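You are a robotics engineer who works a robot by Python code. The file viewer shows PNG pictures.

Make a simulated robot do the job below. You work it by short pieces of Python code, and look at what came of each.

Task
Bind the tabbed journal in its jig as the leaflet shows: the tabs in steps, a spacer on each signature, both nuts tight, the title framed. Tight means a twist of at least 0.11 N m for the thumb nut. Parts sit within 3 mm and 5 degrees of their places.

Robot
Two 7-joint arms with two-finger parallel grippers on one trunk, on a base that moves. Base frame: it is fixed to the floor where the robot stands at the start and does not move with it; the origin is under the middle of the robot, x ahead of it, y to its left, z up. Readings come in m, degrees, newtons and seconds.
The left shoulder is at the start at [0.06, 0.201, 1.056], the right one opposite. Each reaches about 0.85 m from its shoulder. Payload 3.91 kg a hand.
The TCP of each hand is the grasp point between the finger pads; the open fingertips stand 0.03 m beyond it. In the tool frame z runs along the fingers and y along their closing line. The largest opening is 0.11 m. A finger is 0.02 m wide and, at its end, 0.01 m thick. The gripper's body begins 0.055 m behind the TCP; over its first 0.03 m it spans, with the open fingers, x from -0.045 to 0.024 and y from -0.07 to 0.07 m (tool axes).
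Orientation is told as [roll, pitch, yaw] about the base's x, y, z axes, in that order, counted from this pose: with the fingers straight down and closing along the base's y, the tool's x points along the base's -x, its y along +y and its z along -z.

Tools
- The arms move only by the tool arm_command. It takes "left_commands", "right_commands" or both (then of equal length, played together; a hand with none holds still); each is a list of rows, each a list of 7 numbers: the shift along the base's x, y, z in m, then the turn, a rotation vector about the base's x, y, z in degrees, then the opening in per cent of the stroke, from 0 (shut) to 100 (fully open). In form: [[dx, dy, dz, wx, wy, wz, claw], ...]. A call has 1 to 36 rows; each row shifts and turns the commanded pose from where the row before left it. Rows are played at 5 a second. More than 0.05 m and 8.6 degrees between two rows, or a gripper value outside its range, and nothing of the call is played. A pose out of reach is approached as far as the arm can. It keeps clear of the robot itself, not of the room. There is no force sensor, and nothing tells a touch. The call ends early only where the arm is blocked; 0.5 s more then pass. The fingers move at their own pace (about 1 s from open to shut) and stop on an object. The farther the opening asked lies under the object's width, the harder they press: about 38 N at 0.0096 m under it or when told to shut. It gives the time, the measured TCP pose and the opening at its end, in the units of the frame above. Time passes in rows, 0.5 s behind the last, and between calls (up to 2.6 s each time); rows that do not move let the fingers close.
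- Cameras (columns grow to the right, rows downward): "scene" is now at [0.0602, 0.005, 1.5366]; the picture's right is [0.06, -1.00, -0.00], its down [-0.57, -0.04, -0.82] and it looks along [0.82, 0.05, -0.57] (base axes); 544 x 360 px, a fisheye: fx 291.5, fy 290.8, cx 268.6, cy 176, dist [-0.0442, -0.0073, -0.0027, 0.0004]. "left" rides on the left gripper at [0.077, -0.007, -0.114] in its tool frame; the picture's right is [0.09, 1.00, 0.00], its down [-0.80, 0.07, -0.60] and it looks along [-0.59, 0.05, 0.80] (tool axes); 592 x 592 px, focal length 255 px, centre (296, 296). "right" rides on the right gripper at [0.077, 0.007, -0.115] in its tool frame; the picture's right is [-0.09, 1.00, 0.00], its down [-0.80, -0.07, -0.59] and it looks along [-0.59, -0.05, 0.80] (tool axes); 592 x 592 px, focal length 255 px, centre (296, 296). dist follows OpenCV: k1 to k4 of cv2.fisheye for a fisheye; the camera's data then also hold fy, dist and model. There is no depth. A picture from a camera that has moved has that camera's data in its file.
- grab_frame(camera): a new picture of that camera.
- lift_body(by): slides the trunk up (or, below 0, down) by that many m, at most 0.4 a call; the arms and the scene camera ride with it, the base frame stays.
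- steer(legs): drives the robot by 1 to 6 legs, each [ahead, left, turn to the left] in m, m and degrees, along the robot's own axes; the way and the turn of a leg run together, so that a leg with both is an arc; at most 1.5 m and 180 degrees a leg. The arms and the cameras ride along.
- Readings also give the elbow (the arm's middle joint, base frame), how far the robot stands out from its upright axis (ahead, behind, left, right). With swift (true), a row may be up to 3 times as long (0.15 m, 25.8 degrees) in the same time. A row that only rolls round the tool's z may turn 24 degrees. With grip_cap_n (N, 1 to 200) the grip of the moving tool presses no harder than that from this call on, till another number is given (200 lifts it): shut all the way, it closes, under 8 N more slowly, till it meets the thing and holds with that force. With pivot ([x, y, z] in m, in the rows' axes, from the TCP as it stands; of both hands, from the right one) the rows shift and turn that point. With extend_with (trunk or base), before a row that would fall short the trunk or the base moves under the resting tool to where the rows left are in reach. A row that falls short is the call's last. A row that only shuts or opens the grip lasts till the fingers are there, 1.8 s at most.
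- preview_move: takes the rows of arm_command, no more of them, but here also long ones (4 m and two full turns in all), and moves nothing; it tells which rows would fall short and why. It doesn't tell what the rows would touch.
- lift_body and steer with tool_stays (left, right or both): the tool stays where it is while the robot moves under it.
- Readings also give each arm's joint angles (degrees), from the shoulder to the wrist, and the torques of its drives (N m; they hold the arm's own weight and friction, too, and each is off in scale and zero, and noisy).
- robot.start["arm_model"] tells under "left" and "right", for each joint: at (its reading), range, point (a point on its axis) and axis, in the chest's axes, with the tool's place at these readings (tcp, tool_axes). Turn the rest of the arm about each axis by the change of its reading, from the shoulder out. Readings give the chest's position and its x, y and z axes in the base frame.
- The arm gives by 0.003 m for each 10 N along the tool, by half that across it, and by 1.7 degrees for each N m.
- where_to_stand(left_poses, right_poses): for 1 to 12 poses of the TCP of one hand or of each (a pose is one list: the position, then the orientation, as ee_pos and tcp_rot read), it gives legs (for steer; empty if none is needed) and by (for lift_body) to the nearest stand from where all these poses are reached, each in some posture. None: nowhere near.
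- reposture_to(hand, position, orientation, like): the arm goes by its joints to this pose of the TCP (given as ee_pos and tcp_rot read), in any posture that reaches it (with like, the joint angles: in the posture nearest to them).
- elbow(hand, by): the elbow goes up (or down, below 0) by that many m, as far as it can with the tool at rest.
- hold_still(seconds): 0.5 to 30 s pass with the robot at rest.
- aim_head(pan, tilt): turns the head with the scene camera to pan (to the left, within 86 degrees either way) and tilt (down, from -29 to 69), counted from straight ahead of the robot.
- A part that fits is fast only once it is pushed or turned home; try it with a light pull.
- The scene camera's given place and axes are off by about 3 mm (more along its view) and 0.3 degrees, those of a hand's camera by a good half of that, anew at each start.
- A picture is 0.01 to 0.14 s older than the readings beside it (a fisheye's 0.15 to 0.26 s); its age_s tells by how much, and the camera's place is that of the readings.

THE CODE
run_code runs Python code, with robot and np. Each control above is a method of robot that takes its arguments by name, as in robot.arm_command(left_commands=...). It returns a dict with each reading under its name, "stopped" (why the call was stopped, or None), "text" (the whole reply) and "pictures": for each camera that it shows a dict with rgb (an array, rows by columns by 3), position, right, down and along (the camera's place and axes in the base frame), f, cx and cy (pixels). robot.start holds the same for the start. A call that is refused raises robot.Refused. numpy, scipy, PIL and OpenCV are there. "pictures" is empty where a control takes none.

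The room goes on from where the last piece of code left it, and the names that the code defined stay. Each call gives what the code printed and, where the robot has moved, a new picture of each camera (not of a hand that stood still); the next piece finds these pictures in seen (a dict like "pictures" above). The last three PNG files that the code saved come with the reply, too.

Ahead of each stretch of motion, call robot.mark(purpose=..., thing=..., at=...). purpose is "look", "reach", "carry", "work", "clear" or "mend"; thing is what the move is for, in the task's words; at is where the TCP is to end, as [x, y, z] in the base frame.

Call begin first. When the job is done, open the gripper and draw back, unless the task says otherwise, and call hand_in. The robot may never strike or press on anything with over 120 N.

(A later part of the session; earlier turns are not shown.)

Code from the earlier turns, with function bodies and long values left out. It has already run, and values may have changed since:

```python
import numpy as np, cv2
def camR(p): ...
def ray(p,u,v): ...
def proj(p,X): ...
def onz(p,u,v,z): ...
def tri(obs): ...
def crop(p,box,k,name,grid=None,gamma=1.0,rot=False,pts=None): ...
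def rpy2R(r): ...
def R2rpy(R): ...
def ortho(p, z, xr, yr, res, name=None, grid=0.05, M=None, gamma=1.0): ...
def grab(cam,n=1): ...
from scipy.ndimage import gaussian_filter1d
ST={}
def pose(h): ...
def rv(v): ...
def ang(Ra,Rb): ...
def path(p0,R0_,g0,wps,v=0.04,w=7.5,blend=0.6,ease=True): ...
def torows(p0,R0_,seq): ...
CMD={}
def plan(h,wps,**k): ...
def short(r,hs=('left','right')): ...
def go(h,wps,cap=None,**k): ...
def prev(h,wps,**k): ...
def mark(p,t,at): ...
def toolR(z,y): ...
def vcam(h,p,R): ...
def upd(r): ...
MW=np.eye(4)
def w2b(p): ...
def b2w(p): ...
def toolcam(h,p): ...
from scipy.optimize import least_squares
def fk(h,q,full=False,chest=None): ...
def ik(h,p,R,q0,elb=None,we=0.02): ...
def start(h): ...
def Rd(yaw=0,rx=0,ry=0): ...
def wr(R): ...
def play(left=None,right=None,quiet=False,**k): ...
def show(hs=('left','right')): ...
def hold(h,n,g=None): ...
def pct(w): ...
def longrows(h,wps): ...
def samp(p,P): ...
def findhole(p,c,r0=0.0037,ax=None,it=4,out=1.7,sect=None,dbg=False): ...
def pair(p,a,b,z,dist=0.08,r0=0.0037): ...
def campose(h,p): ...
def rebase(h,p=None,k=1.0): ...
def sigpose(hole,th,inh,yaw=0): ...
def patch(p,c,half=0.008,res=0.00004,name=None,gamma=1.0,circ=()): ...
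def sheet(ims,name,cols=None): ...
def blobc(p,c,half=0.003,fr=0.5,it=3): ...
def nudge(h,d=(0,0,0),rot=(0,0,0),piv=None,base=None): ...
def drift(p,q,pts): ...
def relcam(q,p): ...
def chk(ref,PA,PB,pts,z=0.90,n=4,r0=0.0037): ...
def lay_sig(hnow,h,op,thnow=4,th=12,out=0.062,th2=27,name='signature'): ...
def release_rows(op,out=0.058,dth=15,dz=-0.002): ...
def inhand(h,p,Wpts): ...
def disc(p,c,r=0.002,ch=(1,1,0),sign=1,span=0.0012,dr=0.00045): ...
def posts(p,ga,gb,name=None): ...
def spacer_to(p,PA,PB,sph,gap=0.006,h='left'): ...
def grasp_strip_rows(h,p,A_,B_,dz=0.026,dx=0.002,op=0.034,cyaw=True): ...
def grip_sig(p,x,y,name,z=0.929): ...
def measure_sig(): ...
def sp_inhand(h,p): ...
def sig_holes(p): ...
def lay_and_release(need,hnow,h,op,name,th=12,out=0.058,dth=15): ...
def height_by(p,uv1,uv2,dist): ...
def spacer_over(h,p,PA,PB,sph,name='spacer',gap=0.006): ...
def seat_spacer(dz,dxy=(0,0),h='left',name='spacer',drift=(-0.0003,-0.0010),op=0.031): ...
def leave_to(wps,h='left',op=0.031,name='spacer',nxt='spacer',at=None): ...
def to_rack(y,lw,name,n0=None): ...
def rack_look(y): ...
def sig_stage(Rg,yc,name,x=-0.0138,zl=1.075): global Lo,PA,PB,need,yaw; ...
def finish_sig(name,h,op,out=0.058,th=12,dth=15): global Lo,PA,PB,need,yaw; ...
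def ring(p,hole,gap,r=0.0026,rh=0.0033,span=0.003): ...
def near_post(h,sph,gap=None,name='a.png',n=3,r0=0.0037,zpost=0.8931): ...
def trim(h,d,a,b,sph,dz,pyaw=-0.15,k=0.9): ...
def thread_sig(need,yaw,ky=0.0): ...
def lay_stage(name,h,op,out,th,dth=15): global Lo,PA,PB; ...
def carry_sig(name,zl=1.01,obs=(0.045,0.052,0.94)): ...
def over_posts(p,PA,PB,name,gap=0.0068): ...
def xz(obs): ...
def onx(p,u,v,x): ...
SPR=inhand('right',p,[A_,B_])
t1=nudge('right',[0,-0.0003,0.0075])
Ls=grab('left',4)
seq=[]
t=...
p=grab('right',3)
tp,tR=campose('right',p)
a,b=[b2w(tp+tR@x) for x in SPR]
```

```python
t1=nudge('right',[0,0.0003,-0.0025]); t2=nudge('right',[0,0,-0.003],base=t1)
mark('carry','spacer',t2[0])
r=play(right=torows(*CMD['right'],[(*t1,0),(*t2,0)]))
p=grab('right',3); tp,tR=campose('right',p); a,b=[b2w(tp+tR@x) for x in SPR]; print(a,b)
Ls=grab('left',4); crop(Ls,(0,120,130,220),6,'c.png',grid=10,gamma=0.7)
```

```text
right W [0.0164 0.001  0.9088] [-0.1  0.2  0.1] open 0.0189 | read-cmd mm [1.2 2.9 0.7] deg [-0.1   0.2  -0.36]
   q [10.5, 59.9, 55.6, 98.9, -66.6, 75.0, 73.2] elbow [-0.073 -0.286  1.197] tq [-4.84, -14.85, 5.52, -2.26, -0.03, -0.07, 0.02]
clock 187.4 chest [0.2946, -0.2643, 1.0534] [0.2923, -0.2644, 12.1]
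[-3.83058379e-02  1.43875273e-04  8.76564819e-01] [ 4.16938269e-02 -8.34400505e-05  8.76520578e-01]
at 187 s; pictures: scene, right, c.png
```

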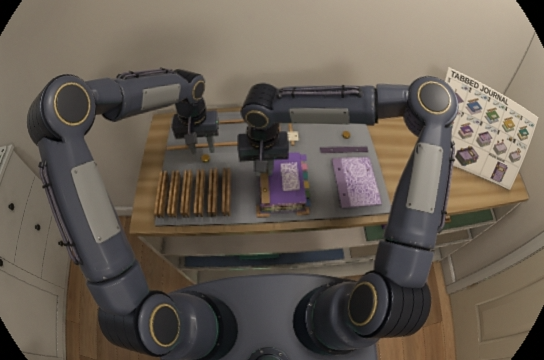

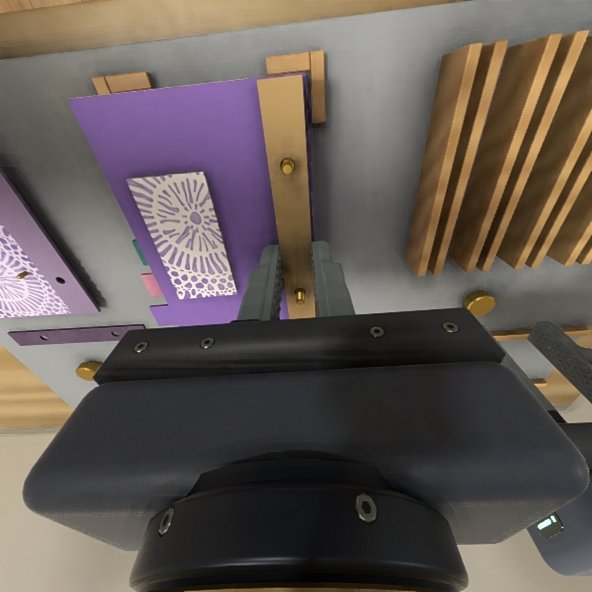

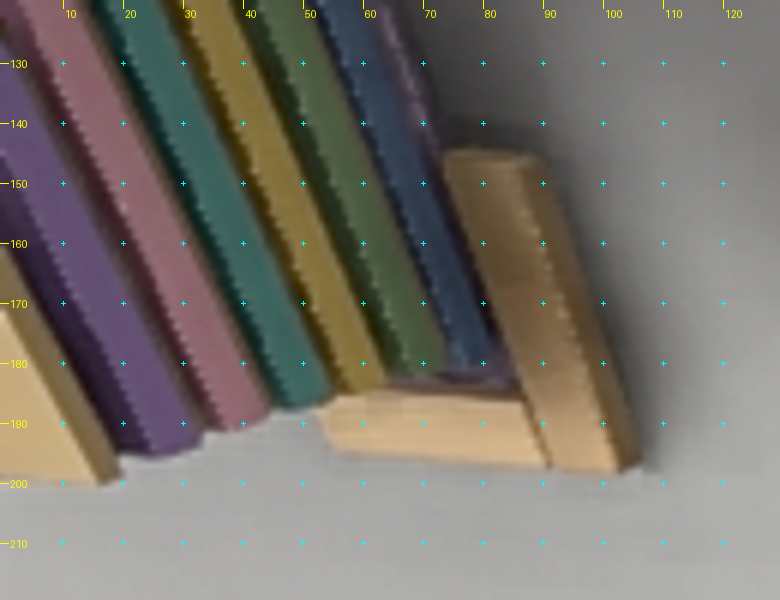

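```python
c=b2w(CMD['right'][0]); g=pct(0.076)
mark('clear','spacer',w2b([c[0],c[1],0.945])); play(right=hold('right',1,pct(0.031)),quiet=True)
mark('reach','front cover',w2b([0.032,-0.2635,0.868]))
r=go('right',[(w2b([c[0],c[1],0.942]),None,pct(0.034),0.025),(w2b([0.028,-0.17,0.945]),Rd(0.3),g),(w2b([0.031,-0.2635,0.915]),Rd(0.3),g),(w2b([0.031,-0.2635,0.895]),Rd(0.3),g,0.015)])
Rq=grab('right',4); print(b2w(campose('right',Rq)[0]),wr(campose('right',Rq)[1]))
ortho(Rq,0.8335,(-0.09,0.09),(-0.33,-0.18),0.00018,'b.png',grid=0.01,M=MW)
print(findhole(Rq,w2b([-0.0395,-0.2092,0.8335]),0.0035))
```

```text
right W [ 0.029  -0.2628  0.8946] [ 0.   0.  -0.1] open 0.0761 | read-cmd mm [-2.   0.7 -0.4] deg [-0.  -0.  -0.4]
   q [51.9, 46.9, 61.4, 104.6, -66.9, 70.3, 38.4] elbow [-0.206 -0.443  1.208] tq [-3.28, -15.32, 5.45, -2.11, 0.0, -0.03, 0.05]
clock 190.7 chest [0.2947, -0.265, 1.0557] [0.2923, -0.2643, 12.1]
[ 0.02864992 -0.26241546  0.89375869] [-0.13  0.04 -0.16]
(array([ 0.71304222, -0.41017207,  0.8335    ]), np.float64(3.819256409367434), 0.03702849079128745)
at 191 s; pictures: scene, right, b.png
```

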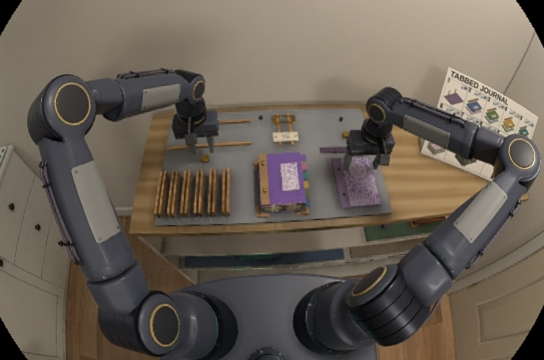

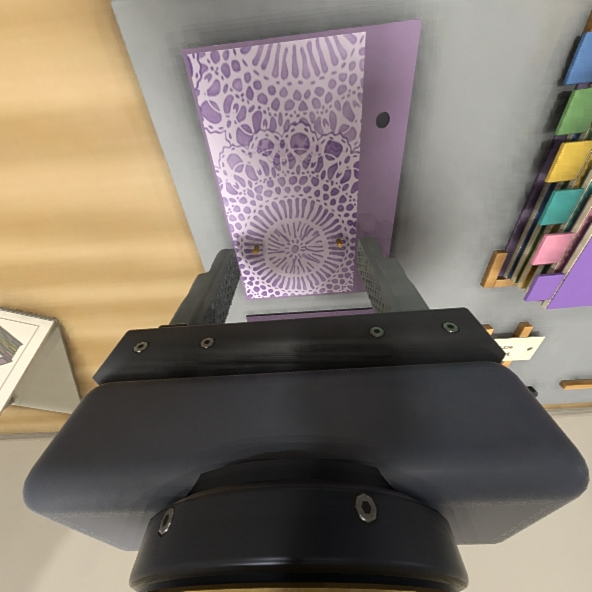

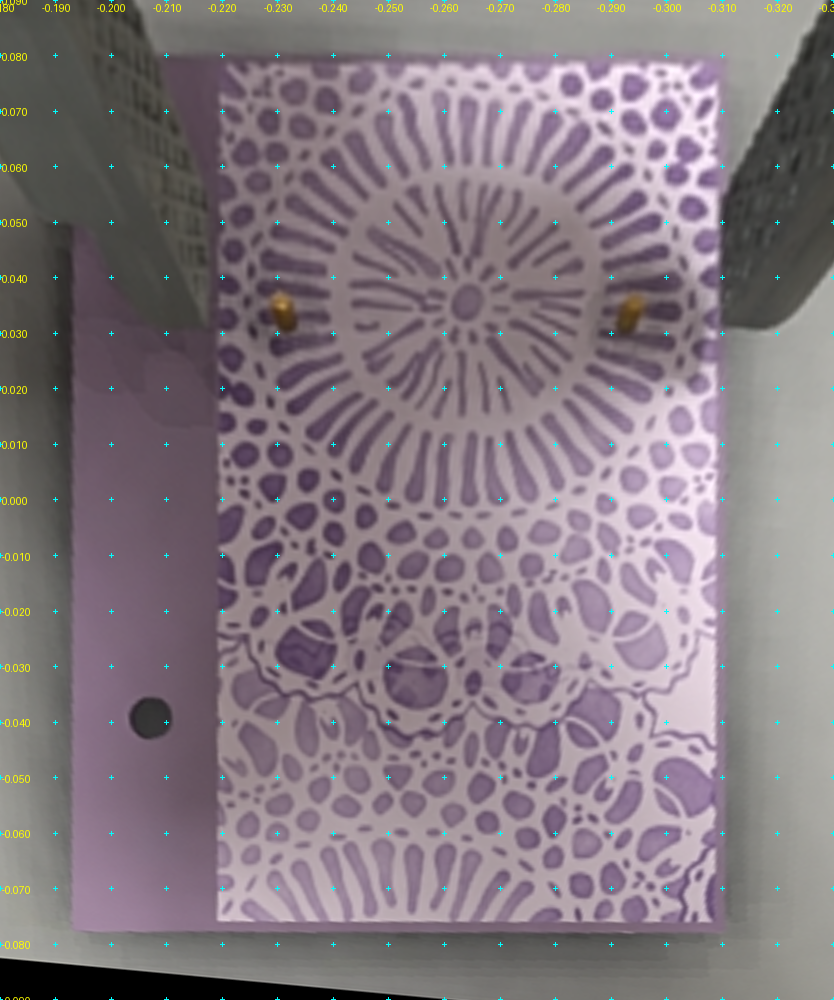

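```python
t=nudge('right',[0.0024,-0.0002,-0.0248],[0.1,0,0.1]); mark('reach','front cover',t[0])
r=play(right=plan('right',[(*t,pct(0.072))],v=0.014)+[[0,0,0,0,0,0,0]])
p1=grab('right',3); print(b2w(campose('right',p1)[0]))
if 0.058<ST['right_opening']<0.066:
    t=nudge('right',[0,0,0.010]); mark('carry','front cover',w2b([0.031,-0.0545,0.92]))
    r=go('right',[(*t,0)],v=0.008)
    p2=grab('right',3)
    sheet([crop(p1,(140,0,470,330),2,None,grid=20),crop(p2,(140,0,470,330),2,None,grid=20)],'a.png')
```

```text
right W [ 0.033  -0.2626  0.8697] [0.1 0.3 0.1] open 0.0626 | read-cmd mm [-0.4  1.1 -0.5] deg [-0.   0.3 -0.3]
   q [51.4, 50.4, 59.5, 104.1, -70.2, 69.1, 39.3] elbow [-0.193 -0.448  1.189] tq [-3.6, -15.47, 5.65, -1.97, 0.05, -0.01, 0.01]
clock 193.0 chest [0.2947, -0.265, 1.056] [0.2923, -0.2643, 12.1]
[ 0.03368148 -0.2623274   0.86917463]
right W [ 0.0342 -0.262   0.8822] [0.1 0.3 0.1] open 0.0626 | read-cmd mm [0.8 1.7 2. ] deg [-0.   0.3 -0.3]
   q [51.3, 49.3, 60.2, 103.6, -68.8, 69.9, 38.6] elbow [-0.197 -0.444  1.194] tq [-3.34, -15.57, 5.89, -1.98, 0.15, 0.09, -0.03]
clock 194.1 chest [0.2947, -0.265, 1.056] [0.2923, -0.2643, 12.1]
at 194 s; pictures: scene, right, a.png
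```

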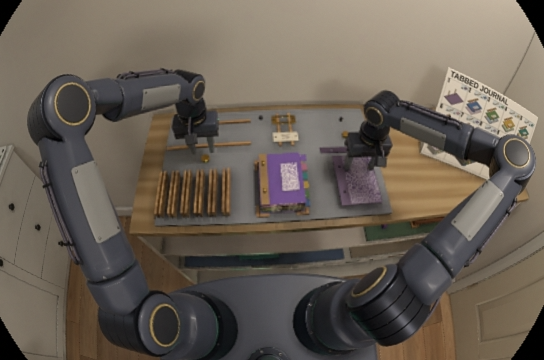

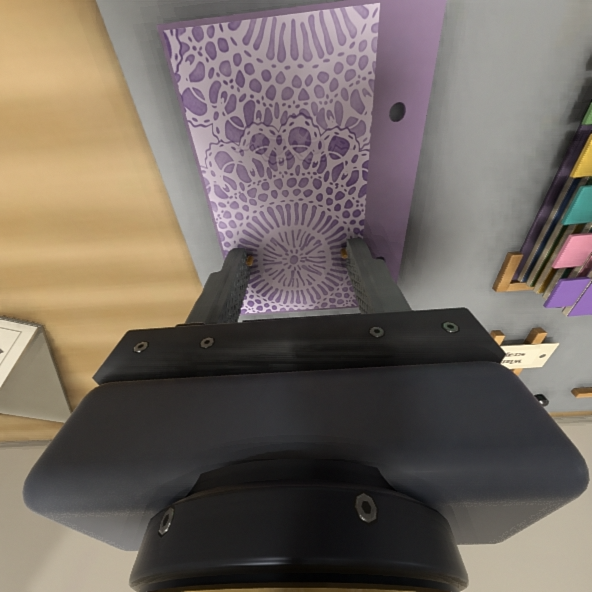

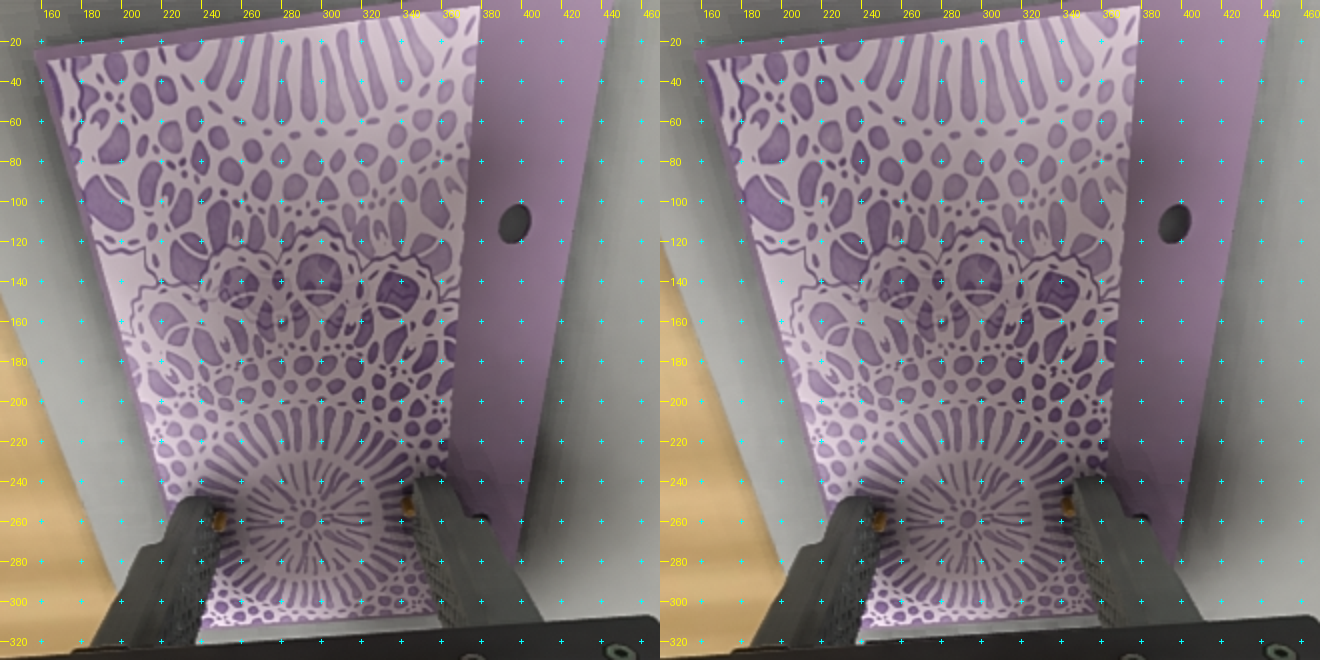

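```python
def edge_line(p,z,xs,y0,half=0.003,axis='y'):
    pts=[]
    for x in xs:
        ys=y0+np.arange(-half,half,0.00005); P=np.stack([np.full_like(ys,x),ys,np.full_like(ys,z)],1)
        if axis=='x': P=P[:,[1,0,2]]
        V=gaussian_filter1d(samp(p,w2b(P)),4,axis=0); g=np.linalg.norm(np.gradient(V,axis=0),axis=1); w=np.maximum(g-0.6*g.max(),0); pts.append((x,(w*ys).sum()/w.sum()))
    pts=np.array(pts); s_=least_squares(lambda c:(c[0]+c[1]*pts[:,0]-pts[:,1])*1000,[y0,0],loss='soft_l1',f_scale=0.1)
    return s_.x[0],np.degrees(np.arctan(s_.x[1])),float(np.median(np.abs(s_.fun)))
tp,tR=campose('right',p1); tw=b2w(tp); zc=tw[2]-0.0334
hF=findhole(p1,w2b([-0.039,-0.2077,zc]),0.0037); print(b2w(hF[0]),hF[1:])
e1=edge_line(p1,zc,np.arange(-0.07,0.03,0.003),-0.1937); e2=edge_line(p1,zc,np.arange(-0.07,0.03,0.003),-0.3095,0.002); print(e1,e2)
yw=np.radians((e1[1]+e2[1])/2); hA=b2w(hF[0]); hB=hA+0.08*np.array([np.cos(yw),np.sin(yw),0])
COV=inhand('right',p1,[hA,hB]); print(np.round(COV,4))
c=b2w(CMD['right'][0])
r=go('right',[(w2b([c[0],c[1]+0.005,0.935]),None,0),(w2b([c[0],-0.20,0.948]),None,0),(w2b([0.0335,-0.10,0.945]),None,0),(w2b([0.0335,-0.0845,0.9355]),None,0,0.012)],v=0.025)
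Ro=grab('right',4)
PA,PB=posts(Ro,w2b([-0.0385,0.001,0.8902]),w2b([0.0415,0.001,0.8902]),'a.png')
tp,tR=campose('right',Ro); a,b=[b2w(tp+tR@x) for x in COV]; print(a,b,b2w(findhole(Ro,w2b(a),0.0037)[0]))
print(edge_line(Ro,a[2],np.arange(-0.07,0.03,0.003),a[1]+0.014,0.002))
```

```text
[-0.0382053  -0.20747928  0.83577463] (np.float64(3.8019671597402764), 0.03138021250992962)
(np.float64(-0.19362077621069418), np.float64(-0.1035441554861406), 0.05746076530482869) (np.float64(-0.307923173278958), np.float64(0.13737987300133267), 0.1355015662523329)
[[ 0.0717  0.0549  0.0337]
 [-0.0083  0.0548  0.0334]]
right W [ 0.0348 -0.0824  0.9371] [0.1 0.3 0.1] open 0.0626 | read-cmd mm [1.3 2.1 1.6] deg [-0.   0.3 -0.3]
   q [23.0, 52.3, 59.5, 100.4, -63.5, 76.8, 61.5] elbow [-0.112 -0.35   1.214] tq [-4.05, -15.62, 5.92, -2.79, 0.14, 0.02, -0.06]
clock 196.9 chest [0.2944, -0.2654, 1.0564] [0.2923, -0.2643, 12.1]
posts [-0.035   0.0046  0.8825] [0.045  0.005  0.8825] mid [0.005  0.0048 0.8825] yaw 0.29 score 2.8 4.6
[-0.03682003 -0.02801616  0.90081933] [ 0.04317984 -0.02787391  0.90084881] [-0.03685938 -0.02801663  0.90081933]
(np.float64(-0.0139898600035379), np.float64(0.06247513747802259), 0.04198373742628041)
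at 197 s; pictures: scene, right, a.png
```

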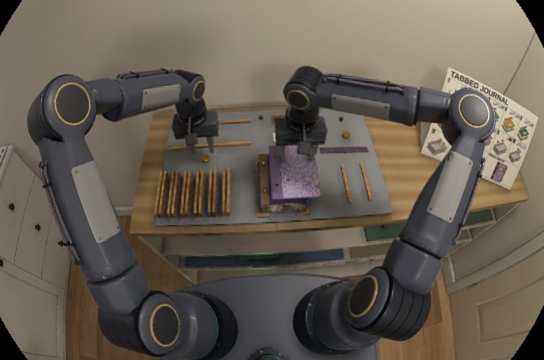

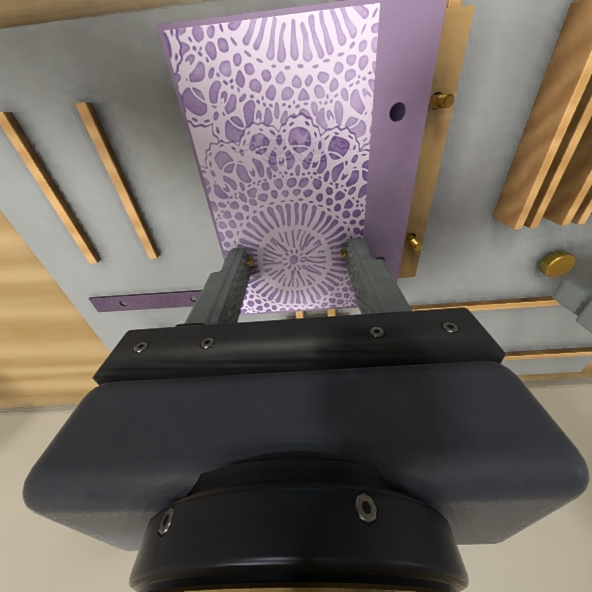

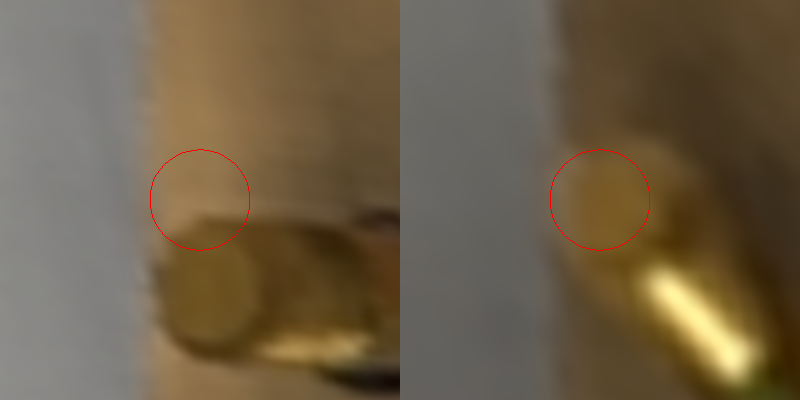

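```python
t=nudge('right',[-0.0021,0.0282,-0.0045]); t0=nudge('right',[-0.0017,0.023,-0.001])
mark('carry','front cover',t[0]-[0,0,0.018])
r=go('right',[(*t0,0),(*t,0,0.006)],v=0.012)
def cover_check(gap,n=3):
    p=grab('right',n); tp,tR=campose('right',p); a,b=[b2w(tp+tR@x) for x in COV]
    print('hole',np.round(a,4),'fit',np.round(b2w(findhole(p,w2b(a),0.0037)[0]),4),'rot',wr(tR))
    sheet([patch(p,w2b(x),circ=[(w2b(x),0.0037,'red'),(w2b(x-[0,0,gap]),0.002,'cyan')],gamma=0.7) for x in (a,b)],'a.png',2)
    return p,a
p,a=cover_check(0.006)
Ls=grab('left',3); crop(Ls,(0,120,130,240),6,'c.png',grid=10,gamma=0.7)
```

```text
right W [ 0.0314 -0.0558  0.9331] [0.1 0.3 0.1] open 0.0626 | read-cmd mm [0.  0.5 2.1] deg [-0.   0.3 -0.3]
   q [19.0, 54.5, 59.0, 99.6, -64.2, 77.1, 65.1] elbow [-0.099 -0.33   1.209] tq [-4.53, -15.08, 5.85, -2.77, 0.15, -0.01, 0.02]
clock 198.2 chest [0.2951, -0.2652, 1.0557] [0.2923, -0.2643, 12.1]
hole [-0.0393 -0.0013  0.8974] fit [-0.0394 -0.0014  0.8974] rot [-0.12  0.07  0.06]
at 198 s; pictures: scene, right, a.png, c.png
```

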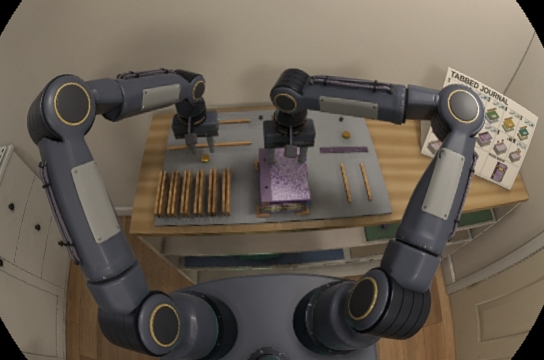

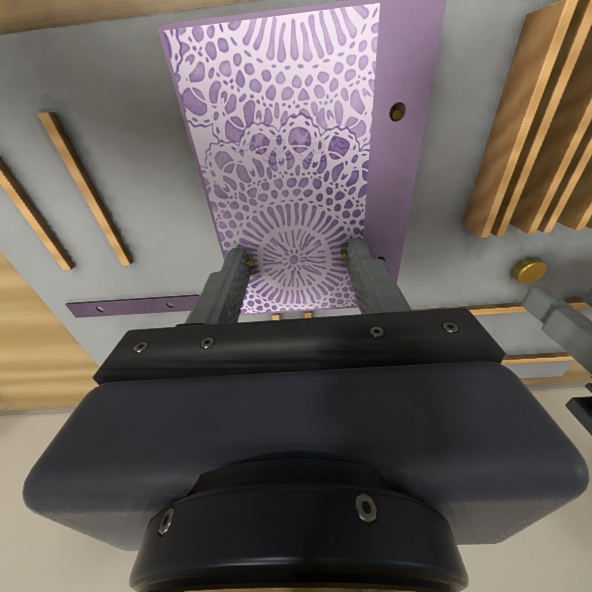

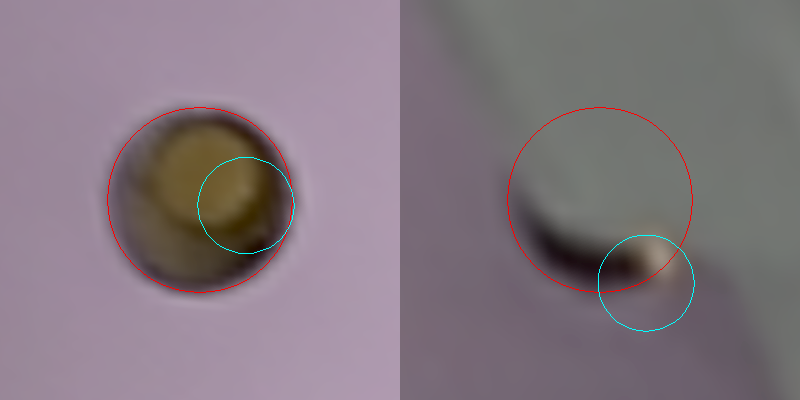

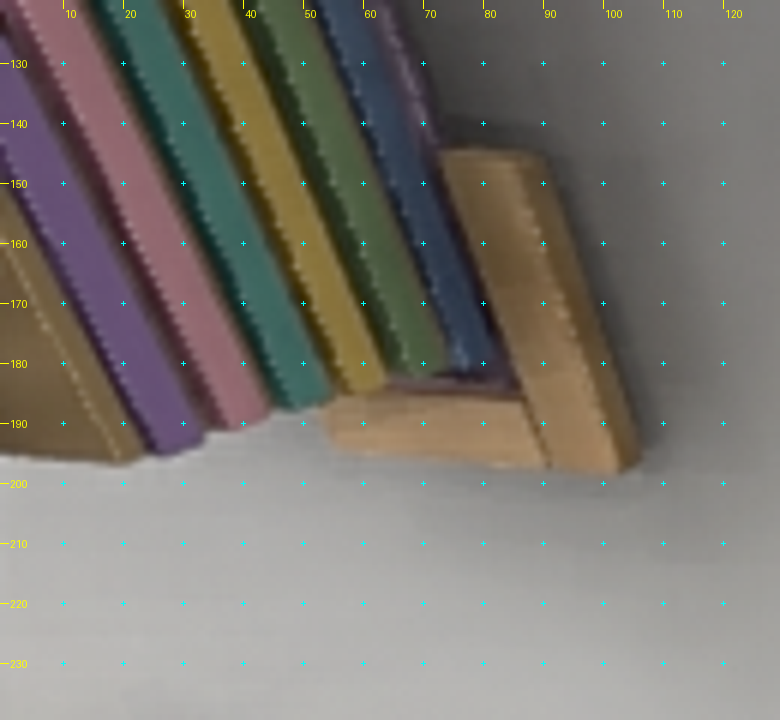

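```python
t1=nudge('right',[0.0009,0.0013,-0.002])
r=play(right=torows(*CMD['right'],[(*t1,0)]))
p,a=cover_check(0.0045)
```

```text
right W [ 0.0332 -0.0543  0.9314] [0.1 0.3 0.1] open 0.0626 | read-cmd mm [0.9 0.7 2.4] deg [-0.   0.3 -0.3]
   q [18.8, 54.9, 58.6, 99.4, -64.5, 76.9, 65.1] elbow [-0.099 -0.327  1.208] tq [-4.82, -15.19, 5.85, -2.75, 0.09, -0.02, 0.01]
clock 198.7 chest [0.2951, -0.2653, 1.0557] [0.2923, -0.2643, 12.1]
hole [-3.860e-02 -7.000e-04  8.943e-01] fit [-3.870e-02 -8.000e-04  8.943e-01] rot [0.01 0.26 0.06]
at 199 s; pictures: scene, a.png
```

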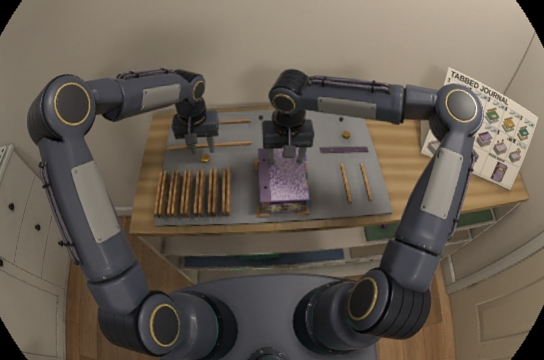

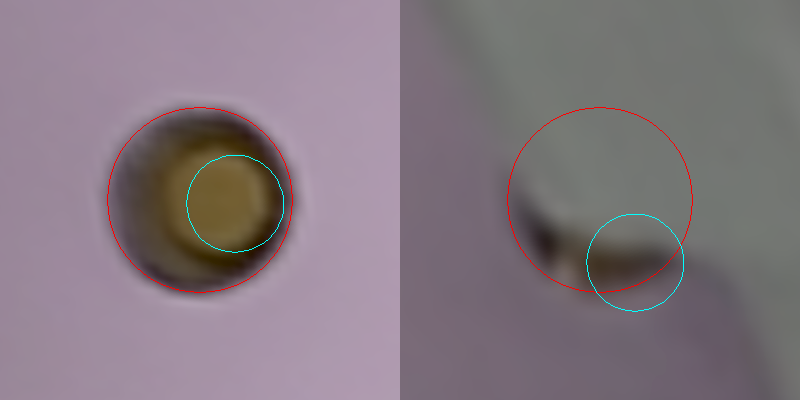

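```python
t1=nudge('right',[0.0001,0.0005,-0.0015]); t2=nudge('right',[0,0,-0.0045],base=t1)
r=play(right=torows(*CMD['right'],[(*t1,0),(*t2,0)]))
p,a=cover_check(-0.0015)
```

```text
right W [ 0.032  -0.0524  0.9235] [0.1 0.3 0.1] open 0.0626 | read-cmd mm [-0.4  2.1  0.5] deg [-0.   0.3 -0.3]
   q [18.5, 55.5, 57.9, 99.5, -65.1, 76.2, 65.5] elbow [-0.095 -0.326  1.207] tq [-4.25, -15.65, 5.92, -2.61, 0.05, -0.06, -0.03]
clock 199.5 chest [0.2951, -0.2652, 1.0557] [0.2923, -0.2643, 12.1]
hole [-0.0386  0.0009  0.8887] fit [-3.870e-02  8.000e-04  8.887e-01] rot [0.05 0.24 0.11]
at 200 s; pictures: scene, right, a.png
```

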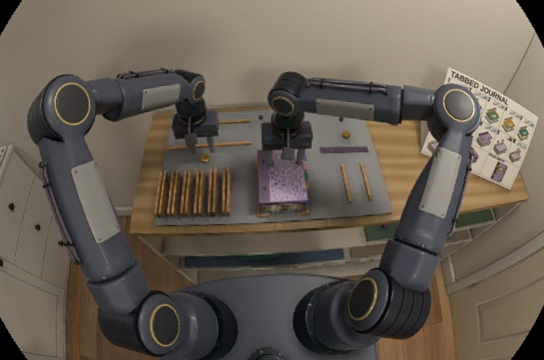

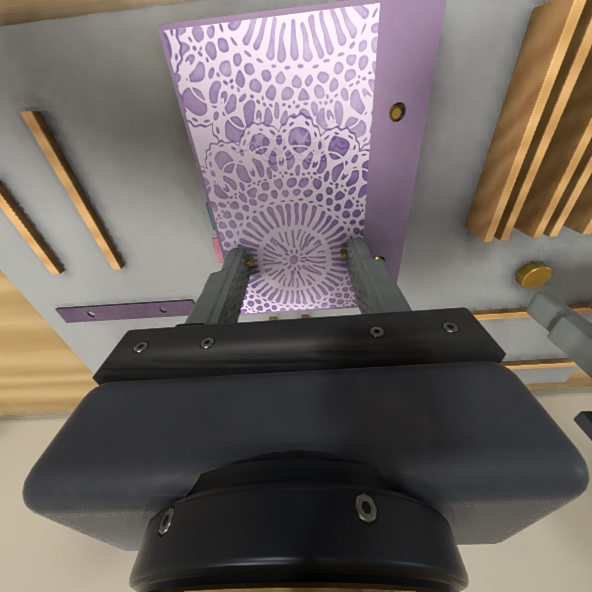

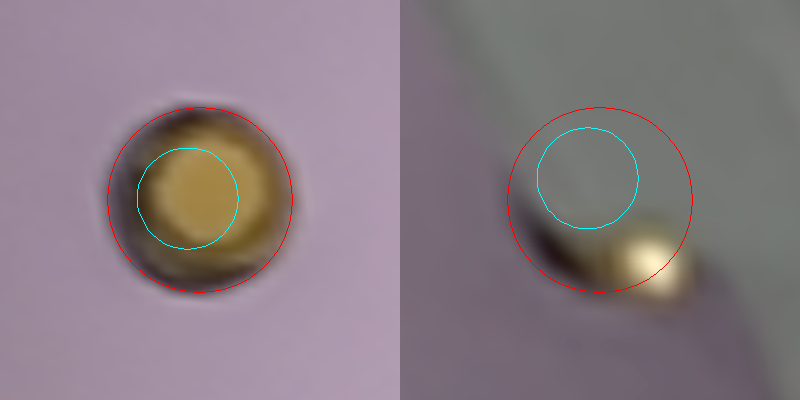

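```python
t1=nudge('right',[0.0002,-0.0005,-0.001]); t2=nudge('right',[0,0,-0.002],base=t1); t3=nudge('right',[0,0,-0.0025],base=t2)
r=play(right=torows(*CMD['right'],[(*t1,0),(*t2,0),(*t3,0)]))
p,a=cover_check(-0.007)
sheet([crop(p2,(340,0,470,300),3,None,grid=20),crop(p,(340,0,470,300),3,None,grid=20)],'b.png')
```

```text
right W [ 0.032  -0.0525  0.9198] [0.1 0.3 0.1] open 0.0626 | read-cmd mm [-0.6  2.5  2.3] deg [-0.   0.3 -0.3]
   q [18.6, 55.8, 57.4, 99.9, -65.5, 75.5, 65.7] elbow [-0.092 -0.328  1.203] tq [-4.72, -15.1, 5.69, -2.53, 0.0, -0.03, 0.01]
clock 200.4 chest [0.2951, -0.2653, 1.0557] [0.2923, -0.2643, 12.1]
hole [-3.910e-02  3.000e-04  8.818e-01] fit [-3.880e-02  6.000e-04  8.818e-01] rot [0.03 0.17 0.09]
at 200 s; pictures: scene, right, a.png, b.png
```

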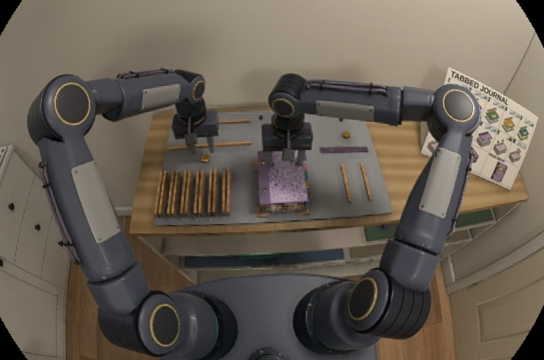

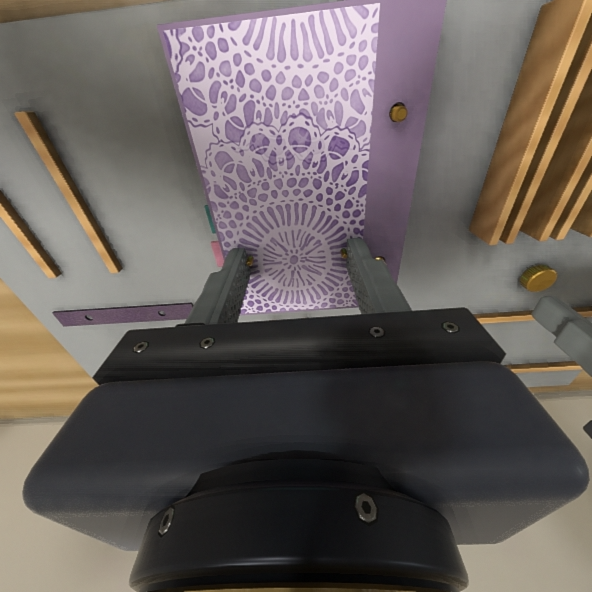

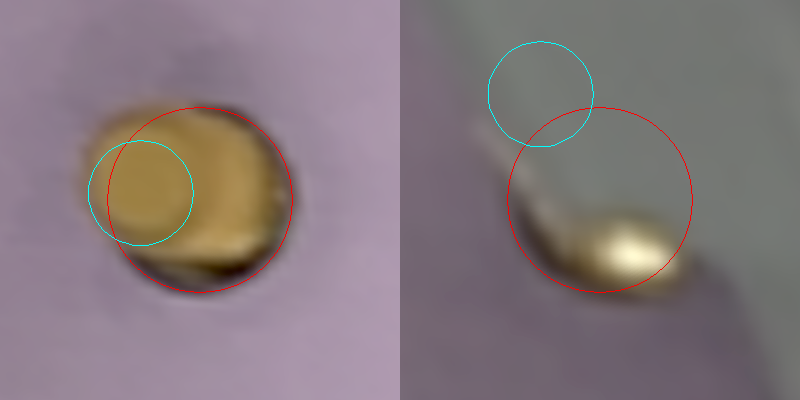

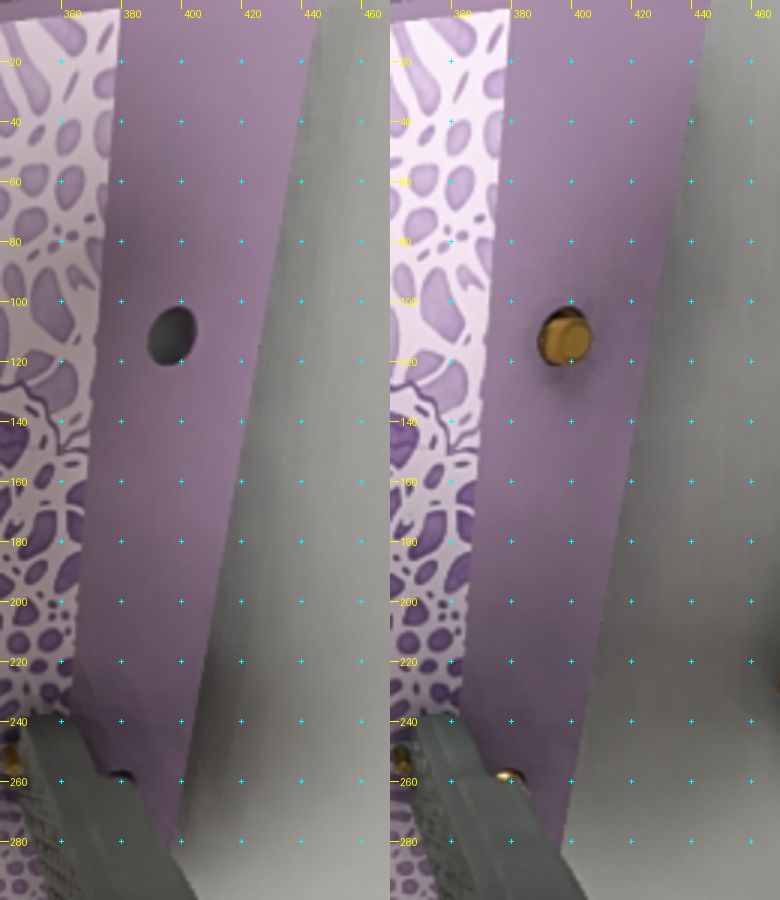

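```python
t1=nudge('right',[0.0002,0,-0.002]); t2=nudge('right',[0,0,-0.0018],base=t1)
r=play(right=torows(*CMD['right'],[(*t1,0),(*t2,0)]))
p,a=cover_check(-0.0105)
Ls=grab('left',3); crop(Ls,(0,120,130,240),6,'c.png',grid=10,gamma=0.7)
```

```text
right W [ 0.0326 -0.0536  0.9144] [0.1 0.3 0.1] open 0.0626 | read-cmd mm [-0.2  1.4  0.7] deg [-0.   0.3 -0.3]
   q [18.6, 56.2, 57.0, 100.0, -65.9, 75.1, 65.9] elbow [-0.094 -0.329  1.2  ] tq [-4.89, -14.46, 5.33, -2.67, 0.1, 0.04, -0.03]
clock 201.0 chest [0.2951, -0.2653, 1.0557] [0.2923, -0.2643, 12.1]
hole [-0.0399  0.0009  0.8793] fit [-0.0396  0.0018  0.8793] rot [-0.04  0.17  0.1 ]
at 201 s; pictures: scene, right, a.png, c.png
```

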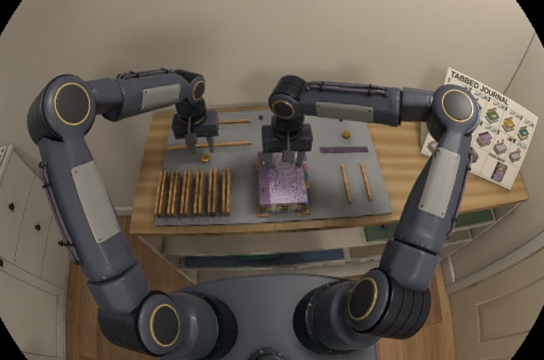

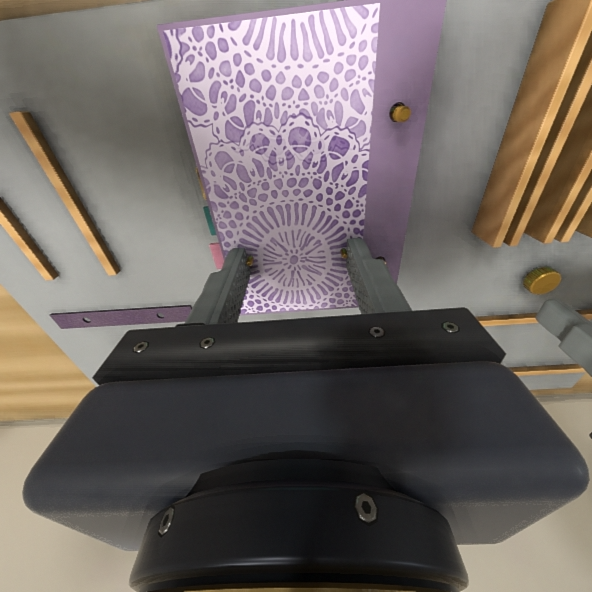

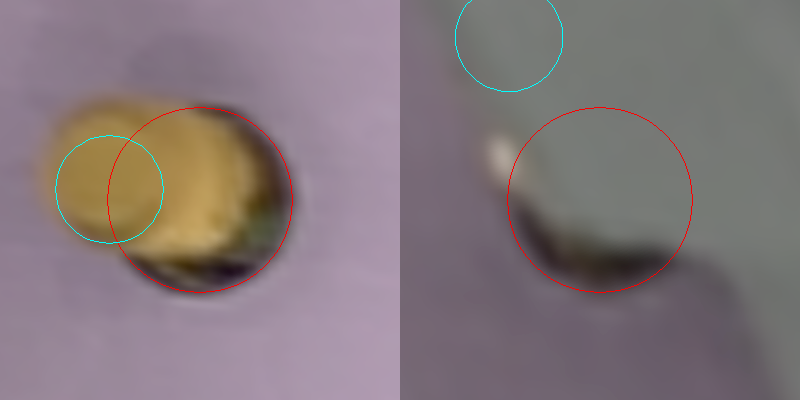

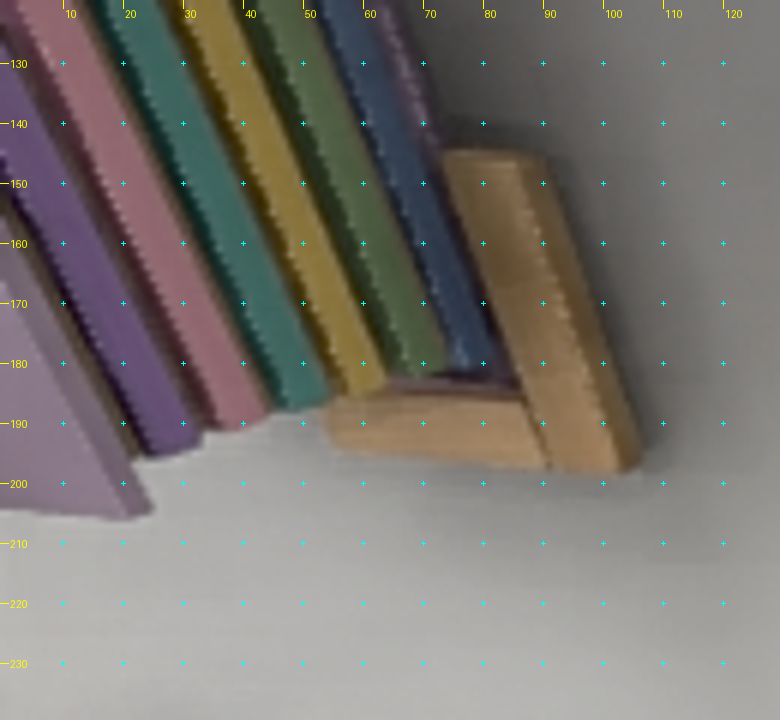

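```python
c=b2w(CMD['right'][0]); g=pct(0.032)
mark('clear','front cover',w2b([c[0],c[1],0.945])); play(right=hold('right',1,pct(0.071)),quiet=True)
mark('reach','spine strip',w2b([0.1135,-0.2455,0.857]))
r=go('right',[(w2b([c[0],c[1],0.945]),None,pct(0.071),0.025),(w2b([0.10,-0.21,0.945]),Rd(-75),pct(0.04)),(w2b([0.1135,-0.2455,0.915]),Rd(-90.6),g),(w2b([0.1135,-0.2455,0.892]),Rd(-90.6),g,0.015)])
Rq=grab('right',4); print(b2w(campose('right',Rq)[0]),wr(campose('right',Rq)[1]))
TA,TB=pair(Rq,(0.114,-0.2034),(0.113,-0.2834),0.8265)
ortho(Rq,0.8265,(0.07,0.20),(-0.33,-0.15),0.0002,'b.png',grid=0.01,M=MW,gamma=0.7)
```

```text
right W [ 0.1143 -0.2446  0.8914] [ -0.2   0.  -91. ] open 0.032 | read-cmd mm [ 0.8  0.9 -0.6] deg [ 0.   0.2 -0.4]
   q [32.3, 49.8, 43.0, 84.8, -57.2, 68.3, 120.1] elbow [-0.139 -0.383  1.215] tq [-4.78, -17.65, 5.1, -3.3, 0.06, 0.02, -0.02]
clock 205.9 chest [0.2952, -0.2657, 1.0562] [0.2923, -0.2643, 12.1]
[ 0.11501684 -0.24560264  0.88948744] [-2.600e-01  3.000e-02 -9.086e+01]
holes [ 0.1157 -0.2042  0.8274] [ 0.1149 -0.2842  0.8274] mid [ 0.1153 -0.2442  0.8274] yaw -90.52 dia 7.56 7.62 res 0.05 0.18
at 206 s; pictures: scene, right, b.png
```

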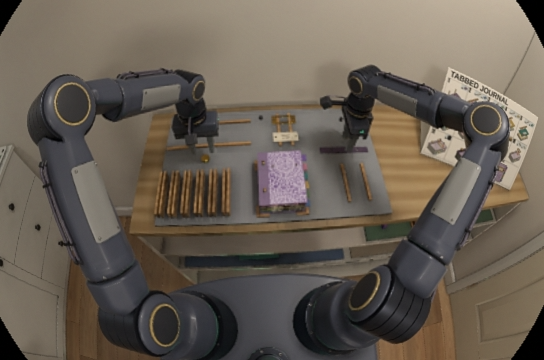

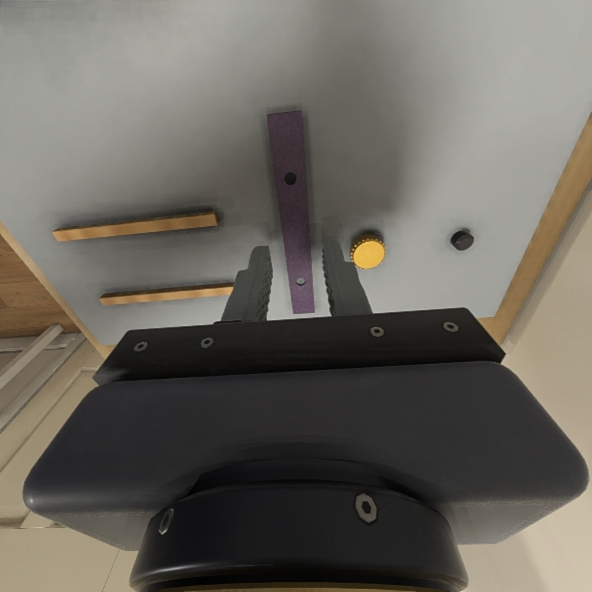

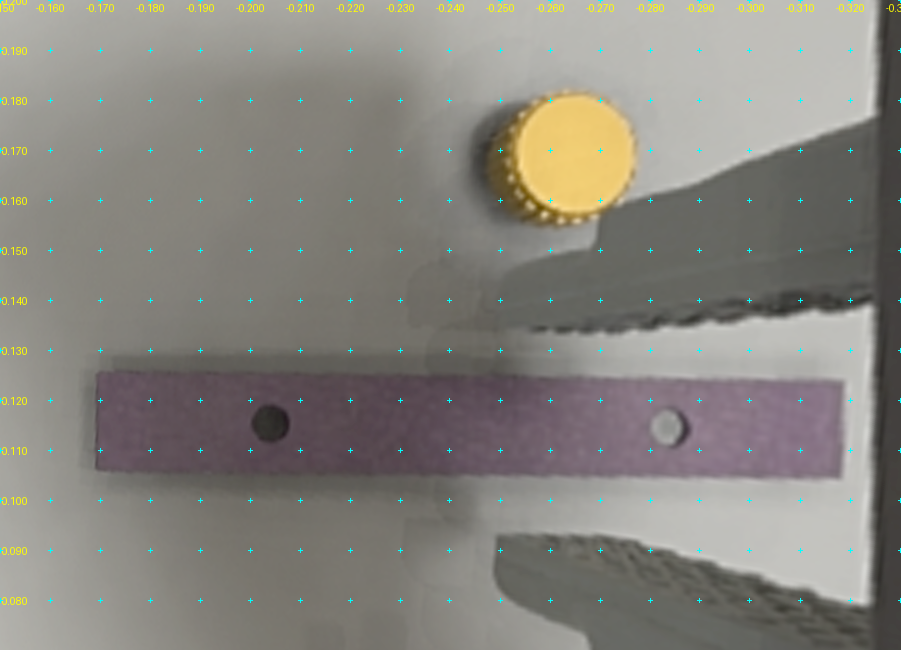

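```python
rows,t=grasp_strip_rows('right',Rq,TA,TB,dz=0.029,dx=0.004,op=0.031)
mark('reach','spine strip',t[0]); r=play(right=rows)
p=grab('right',3); tp,tR=campose('right',p); a,b=[b2w(tp+tR@np.array([x,0,0.03])) for x in (0.044,-0.036)]
A_,B_=pair(p,a[:2],b[:2],a[2]); SPR=inhand('right',p,[A_,B_]); print(np.round(SPR,4))
if 0.017<ST['right_opening']<0.021 and SPR[0][2]<0.0312:
    c=b2w(CMD['right'][0]); mark('carry','spine strip',w2b([0.005,0,0.912]))
    r=go('right',[(w2b([c[0],c[1],0.89]),None,0,0.02),(w2b([0.10,-0.22,0.945]),Rd(-78),0),(w2b([0.015,-0.065,0.955]),Rd(-3),0),(w2b([0.005,-0.042,0.937]),Rd(0.4),0,0.02)])
    Ro=grab('right',4)
    PA,PB=posts(Ro,w2b([-0.039,0.001,0.8902]),w2b([0.041,0.001,0.8902]),'a.png')
    tp,tR=campose('right',Ro); a,b=[b2w(tp+tR@x) for x in SPR]; A_,B_=pair(Ro,a[:2],b[:2],a[2]); print(np.round(inhand('right',Ro,[A_,B_]),4))
```

```text
move [  0.2  -2.6 -33.1] 0.34
right W [ 0.1146 -0.2477  0.8585] [ -0.1   0.  -90.7] open 0.0188 | read-cmd mm [ 0.9  0.4 -0.4] deg [ 0.    0.1  -0.44]
   q [33.5, 52.9, 41.7, 85.6, -60.4, 65.0, 120.9] elbow [-0.132 -0.392  1.197] tq [-3.98, -16.41, 4.23, -1.65, 0.24, 0.26, 0.04]
clock 208.0 chest [0.2945, -0.2645, 1.057] [0.2924, -0.2643, 12.1]
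holes [ 0.1145 -0.2034  0.8279] [ 0.1135 -0.2834  0.8279] mid [ 0.114  -0.2434  0.8279] yaw -90.70 dia 7.60 7.70 res 0.04 0.10
[[ 0.046   0.0007  0.0296]
 [-0.034   0.0006  0.0295]]
right W [ 0.005  -0.0403  0.936 ] [-0.1  0.3 -0.2] open 0.0188 | read-cmd mm [ 0.   1.7 -1. ] deg [-0.1  0.3 -0.6]
   q [17.2, 53.2, 59.3, 103.9, -63.2, 75.9, 70.2] elbow [-0.102 -0.323  1.222] tq [-4.1, -14.2, 5.6, -2.98, 0.13, -0.02, 0.0]
clock 211.8 chest [0.2943, -0.2641, 1.0571] [0.2923, -0.2643, 12.1]
posts [-3.840e-02  3.000e-04  8.902e-01] [4.160e-02 6.000e-04 8.902e-01] mid [1.600e-03 5.000e-04 8.902e-01] yaw 0.19 score 6.4 5.0
holes [-0.0411 -0.0409  0.9061] [ 0.0389 -0.0414  0.9061] mid [-0.0011 -0.0412  0.9061] yaw -0.36 dia 7.76 7.21 res 0.12 0.28
[[ 0.0461  0.0006  0.0295]
 [-0.0339  0.0003  0.0291]]
at 212 s; pictures: scene, right, a.png
```

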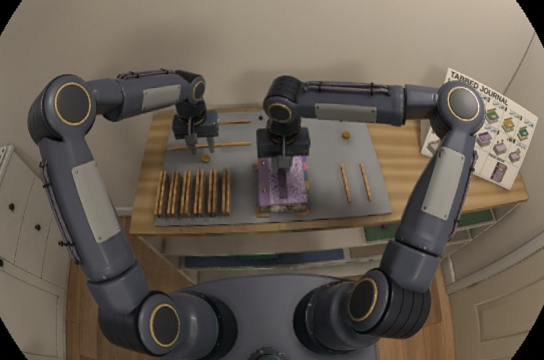

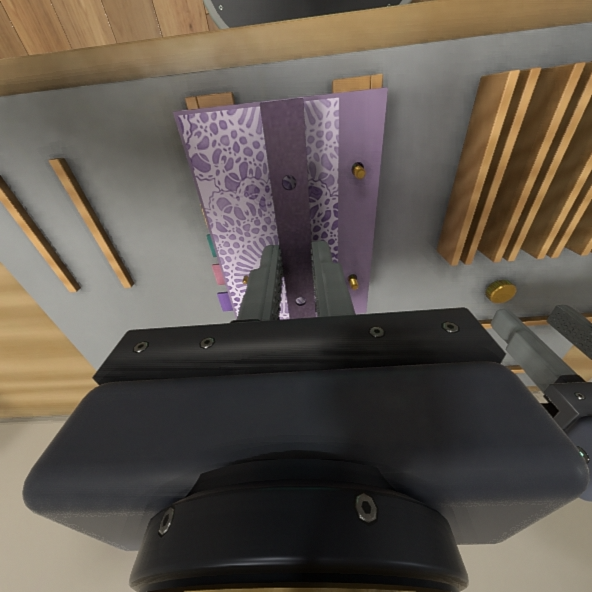

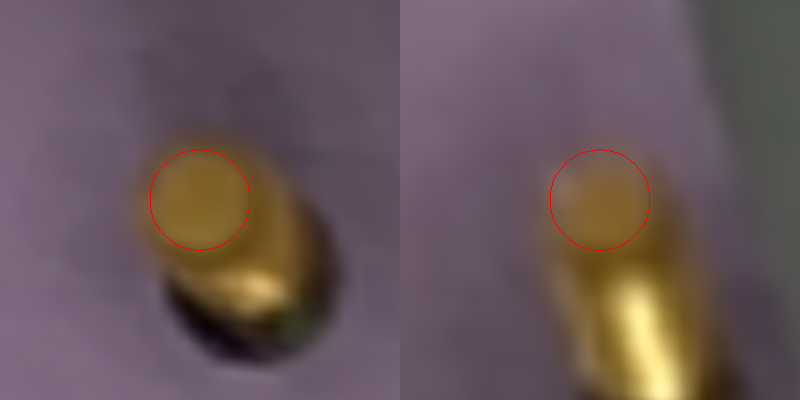

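```python
PB=PA+[0.08,0,0]
spacer_over('right',Ro,PA+[0,-0.0006,0],PB+[0,-0.0006,0],SPR,name='spine strip',gap=0.0058)
keep=[x.copy() for x in SPR]
d,a,b,p=near_post('right',SPR,zpost=0.8902)
```

```text
right W [ 0.0072 -0.0014  0.9265] [-0.1 -0.2  0.2] open 0.0188 | read-cmd mm [-0.5 -0.2 -0.6] deg [-0.1  -0.2  -0.48]
   q [10.6, 57.2, 57.2, 100.3, -64.8, 76.0, 73.6] elbow [-0.08  -0.291  1.212] tq [-4.18, -14.88, 5.73, -2.88, 0.07, -0.07, -0.05]
clock 213.2 chest [0.2946, -0.2648, 1.0548] [0.2923, -0.2643, 12.1]
holes [-3.77e-02 -7.00e-04  8.95e-01] [ 4.23e-02 -4.00e-04  8.95e-01] mid [ 2.30e-03 -5.00e-04  8.95e-01] yaw 0.19 dia 7.38 7.57 res 0.06 0.06
post-hole mm [-0.11  0.85 -4.8 ] score 18.0 tcp [ 0.0085 -0.001   0.9241] [-0.18 -0.25  0.29] in hand [[0.0463, 0.0007, 0.0289], [-0.0337, 0.0006, 0.0292]]
at 213 s; pictures: scene, right, a.png
```

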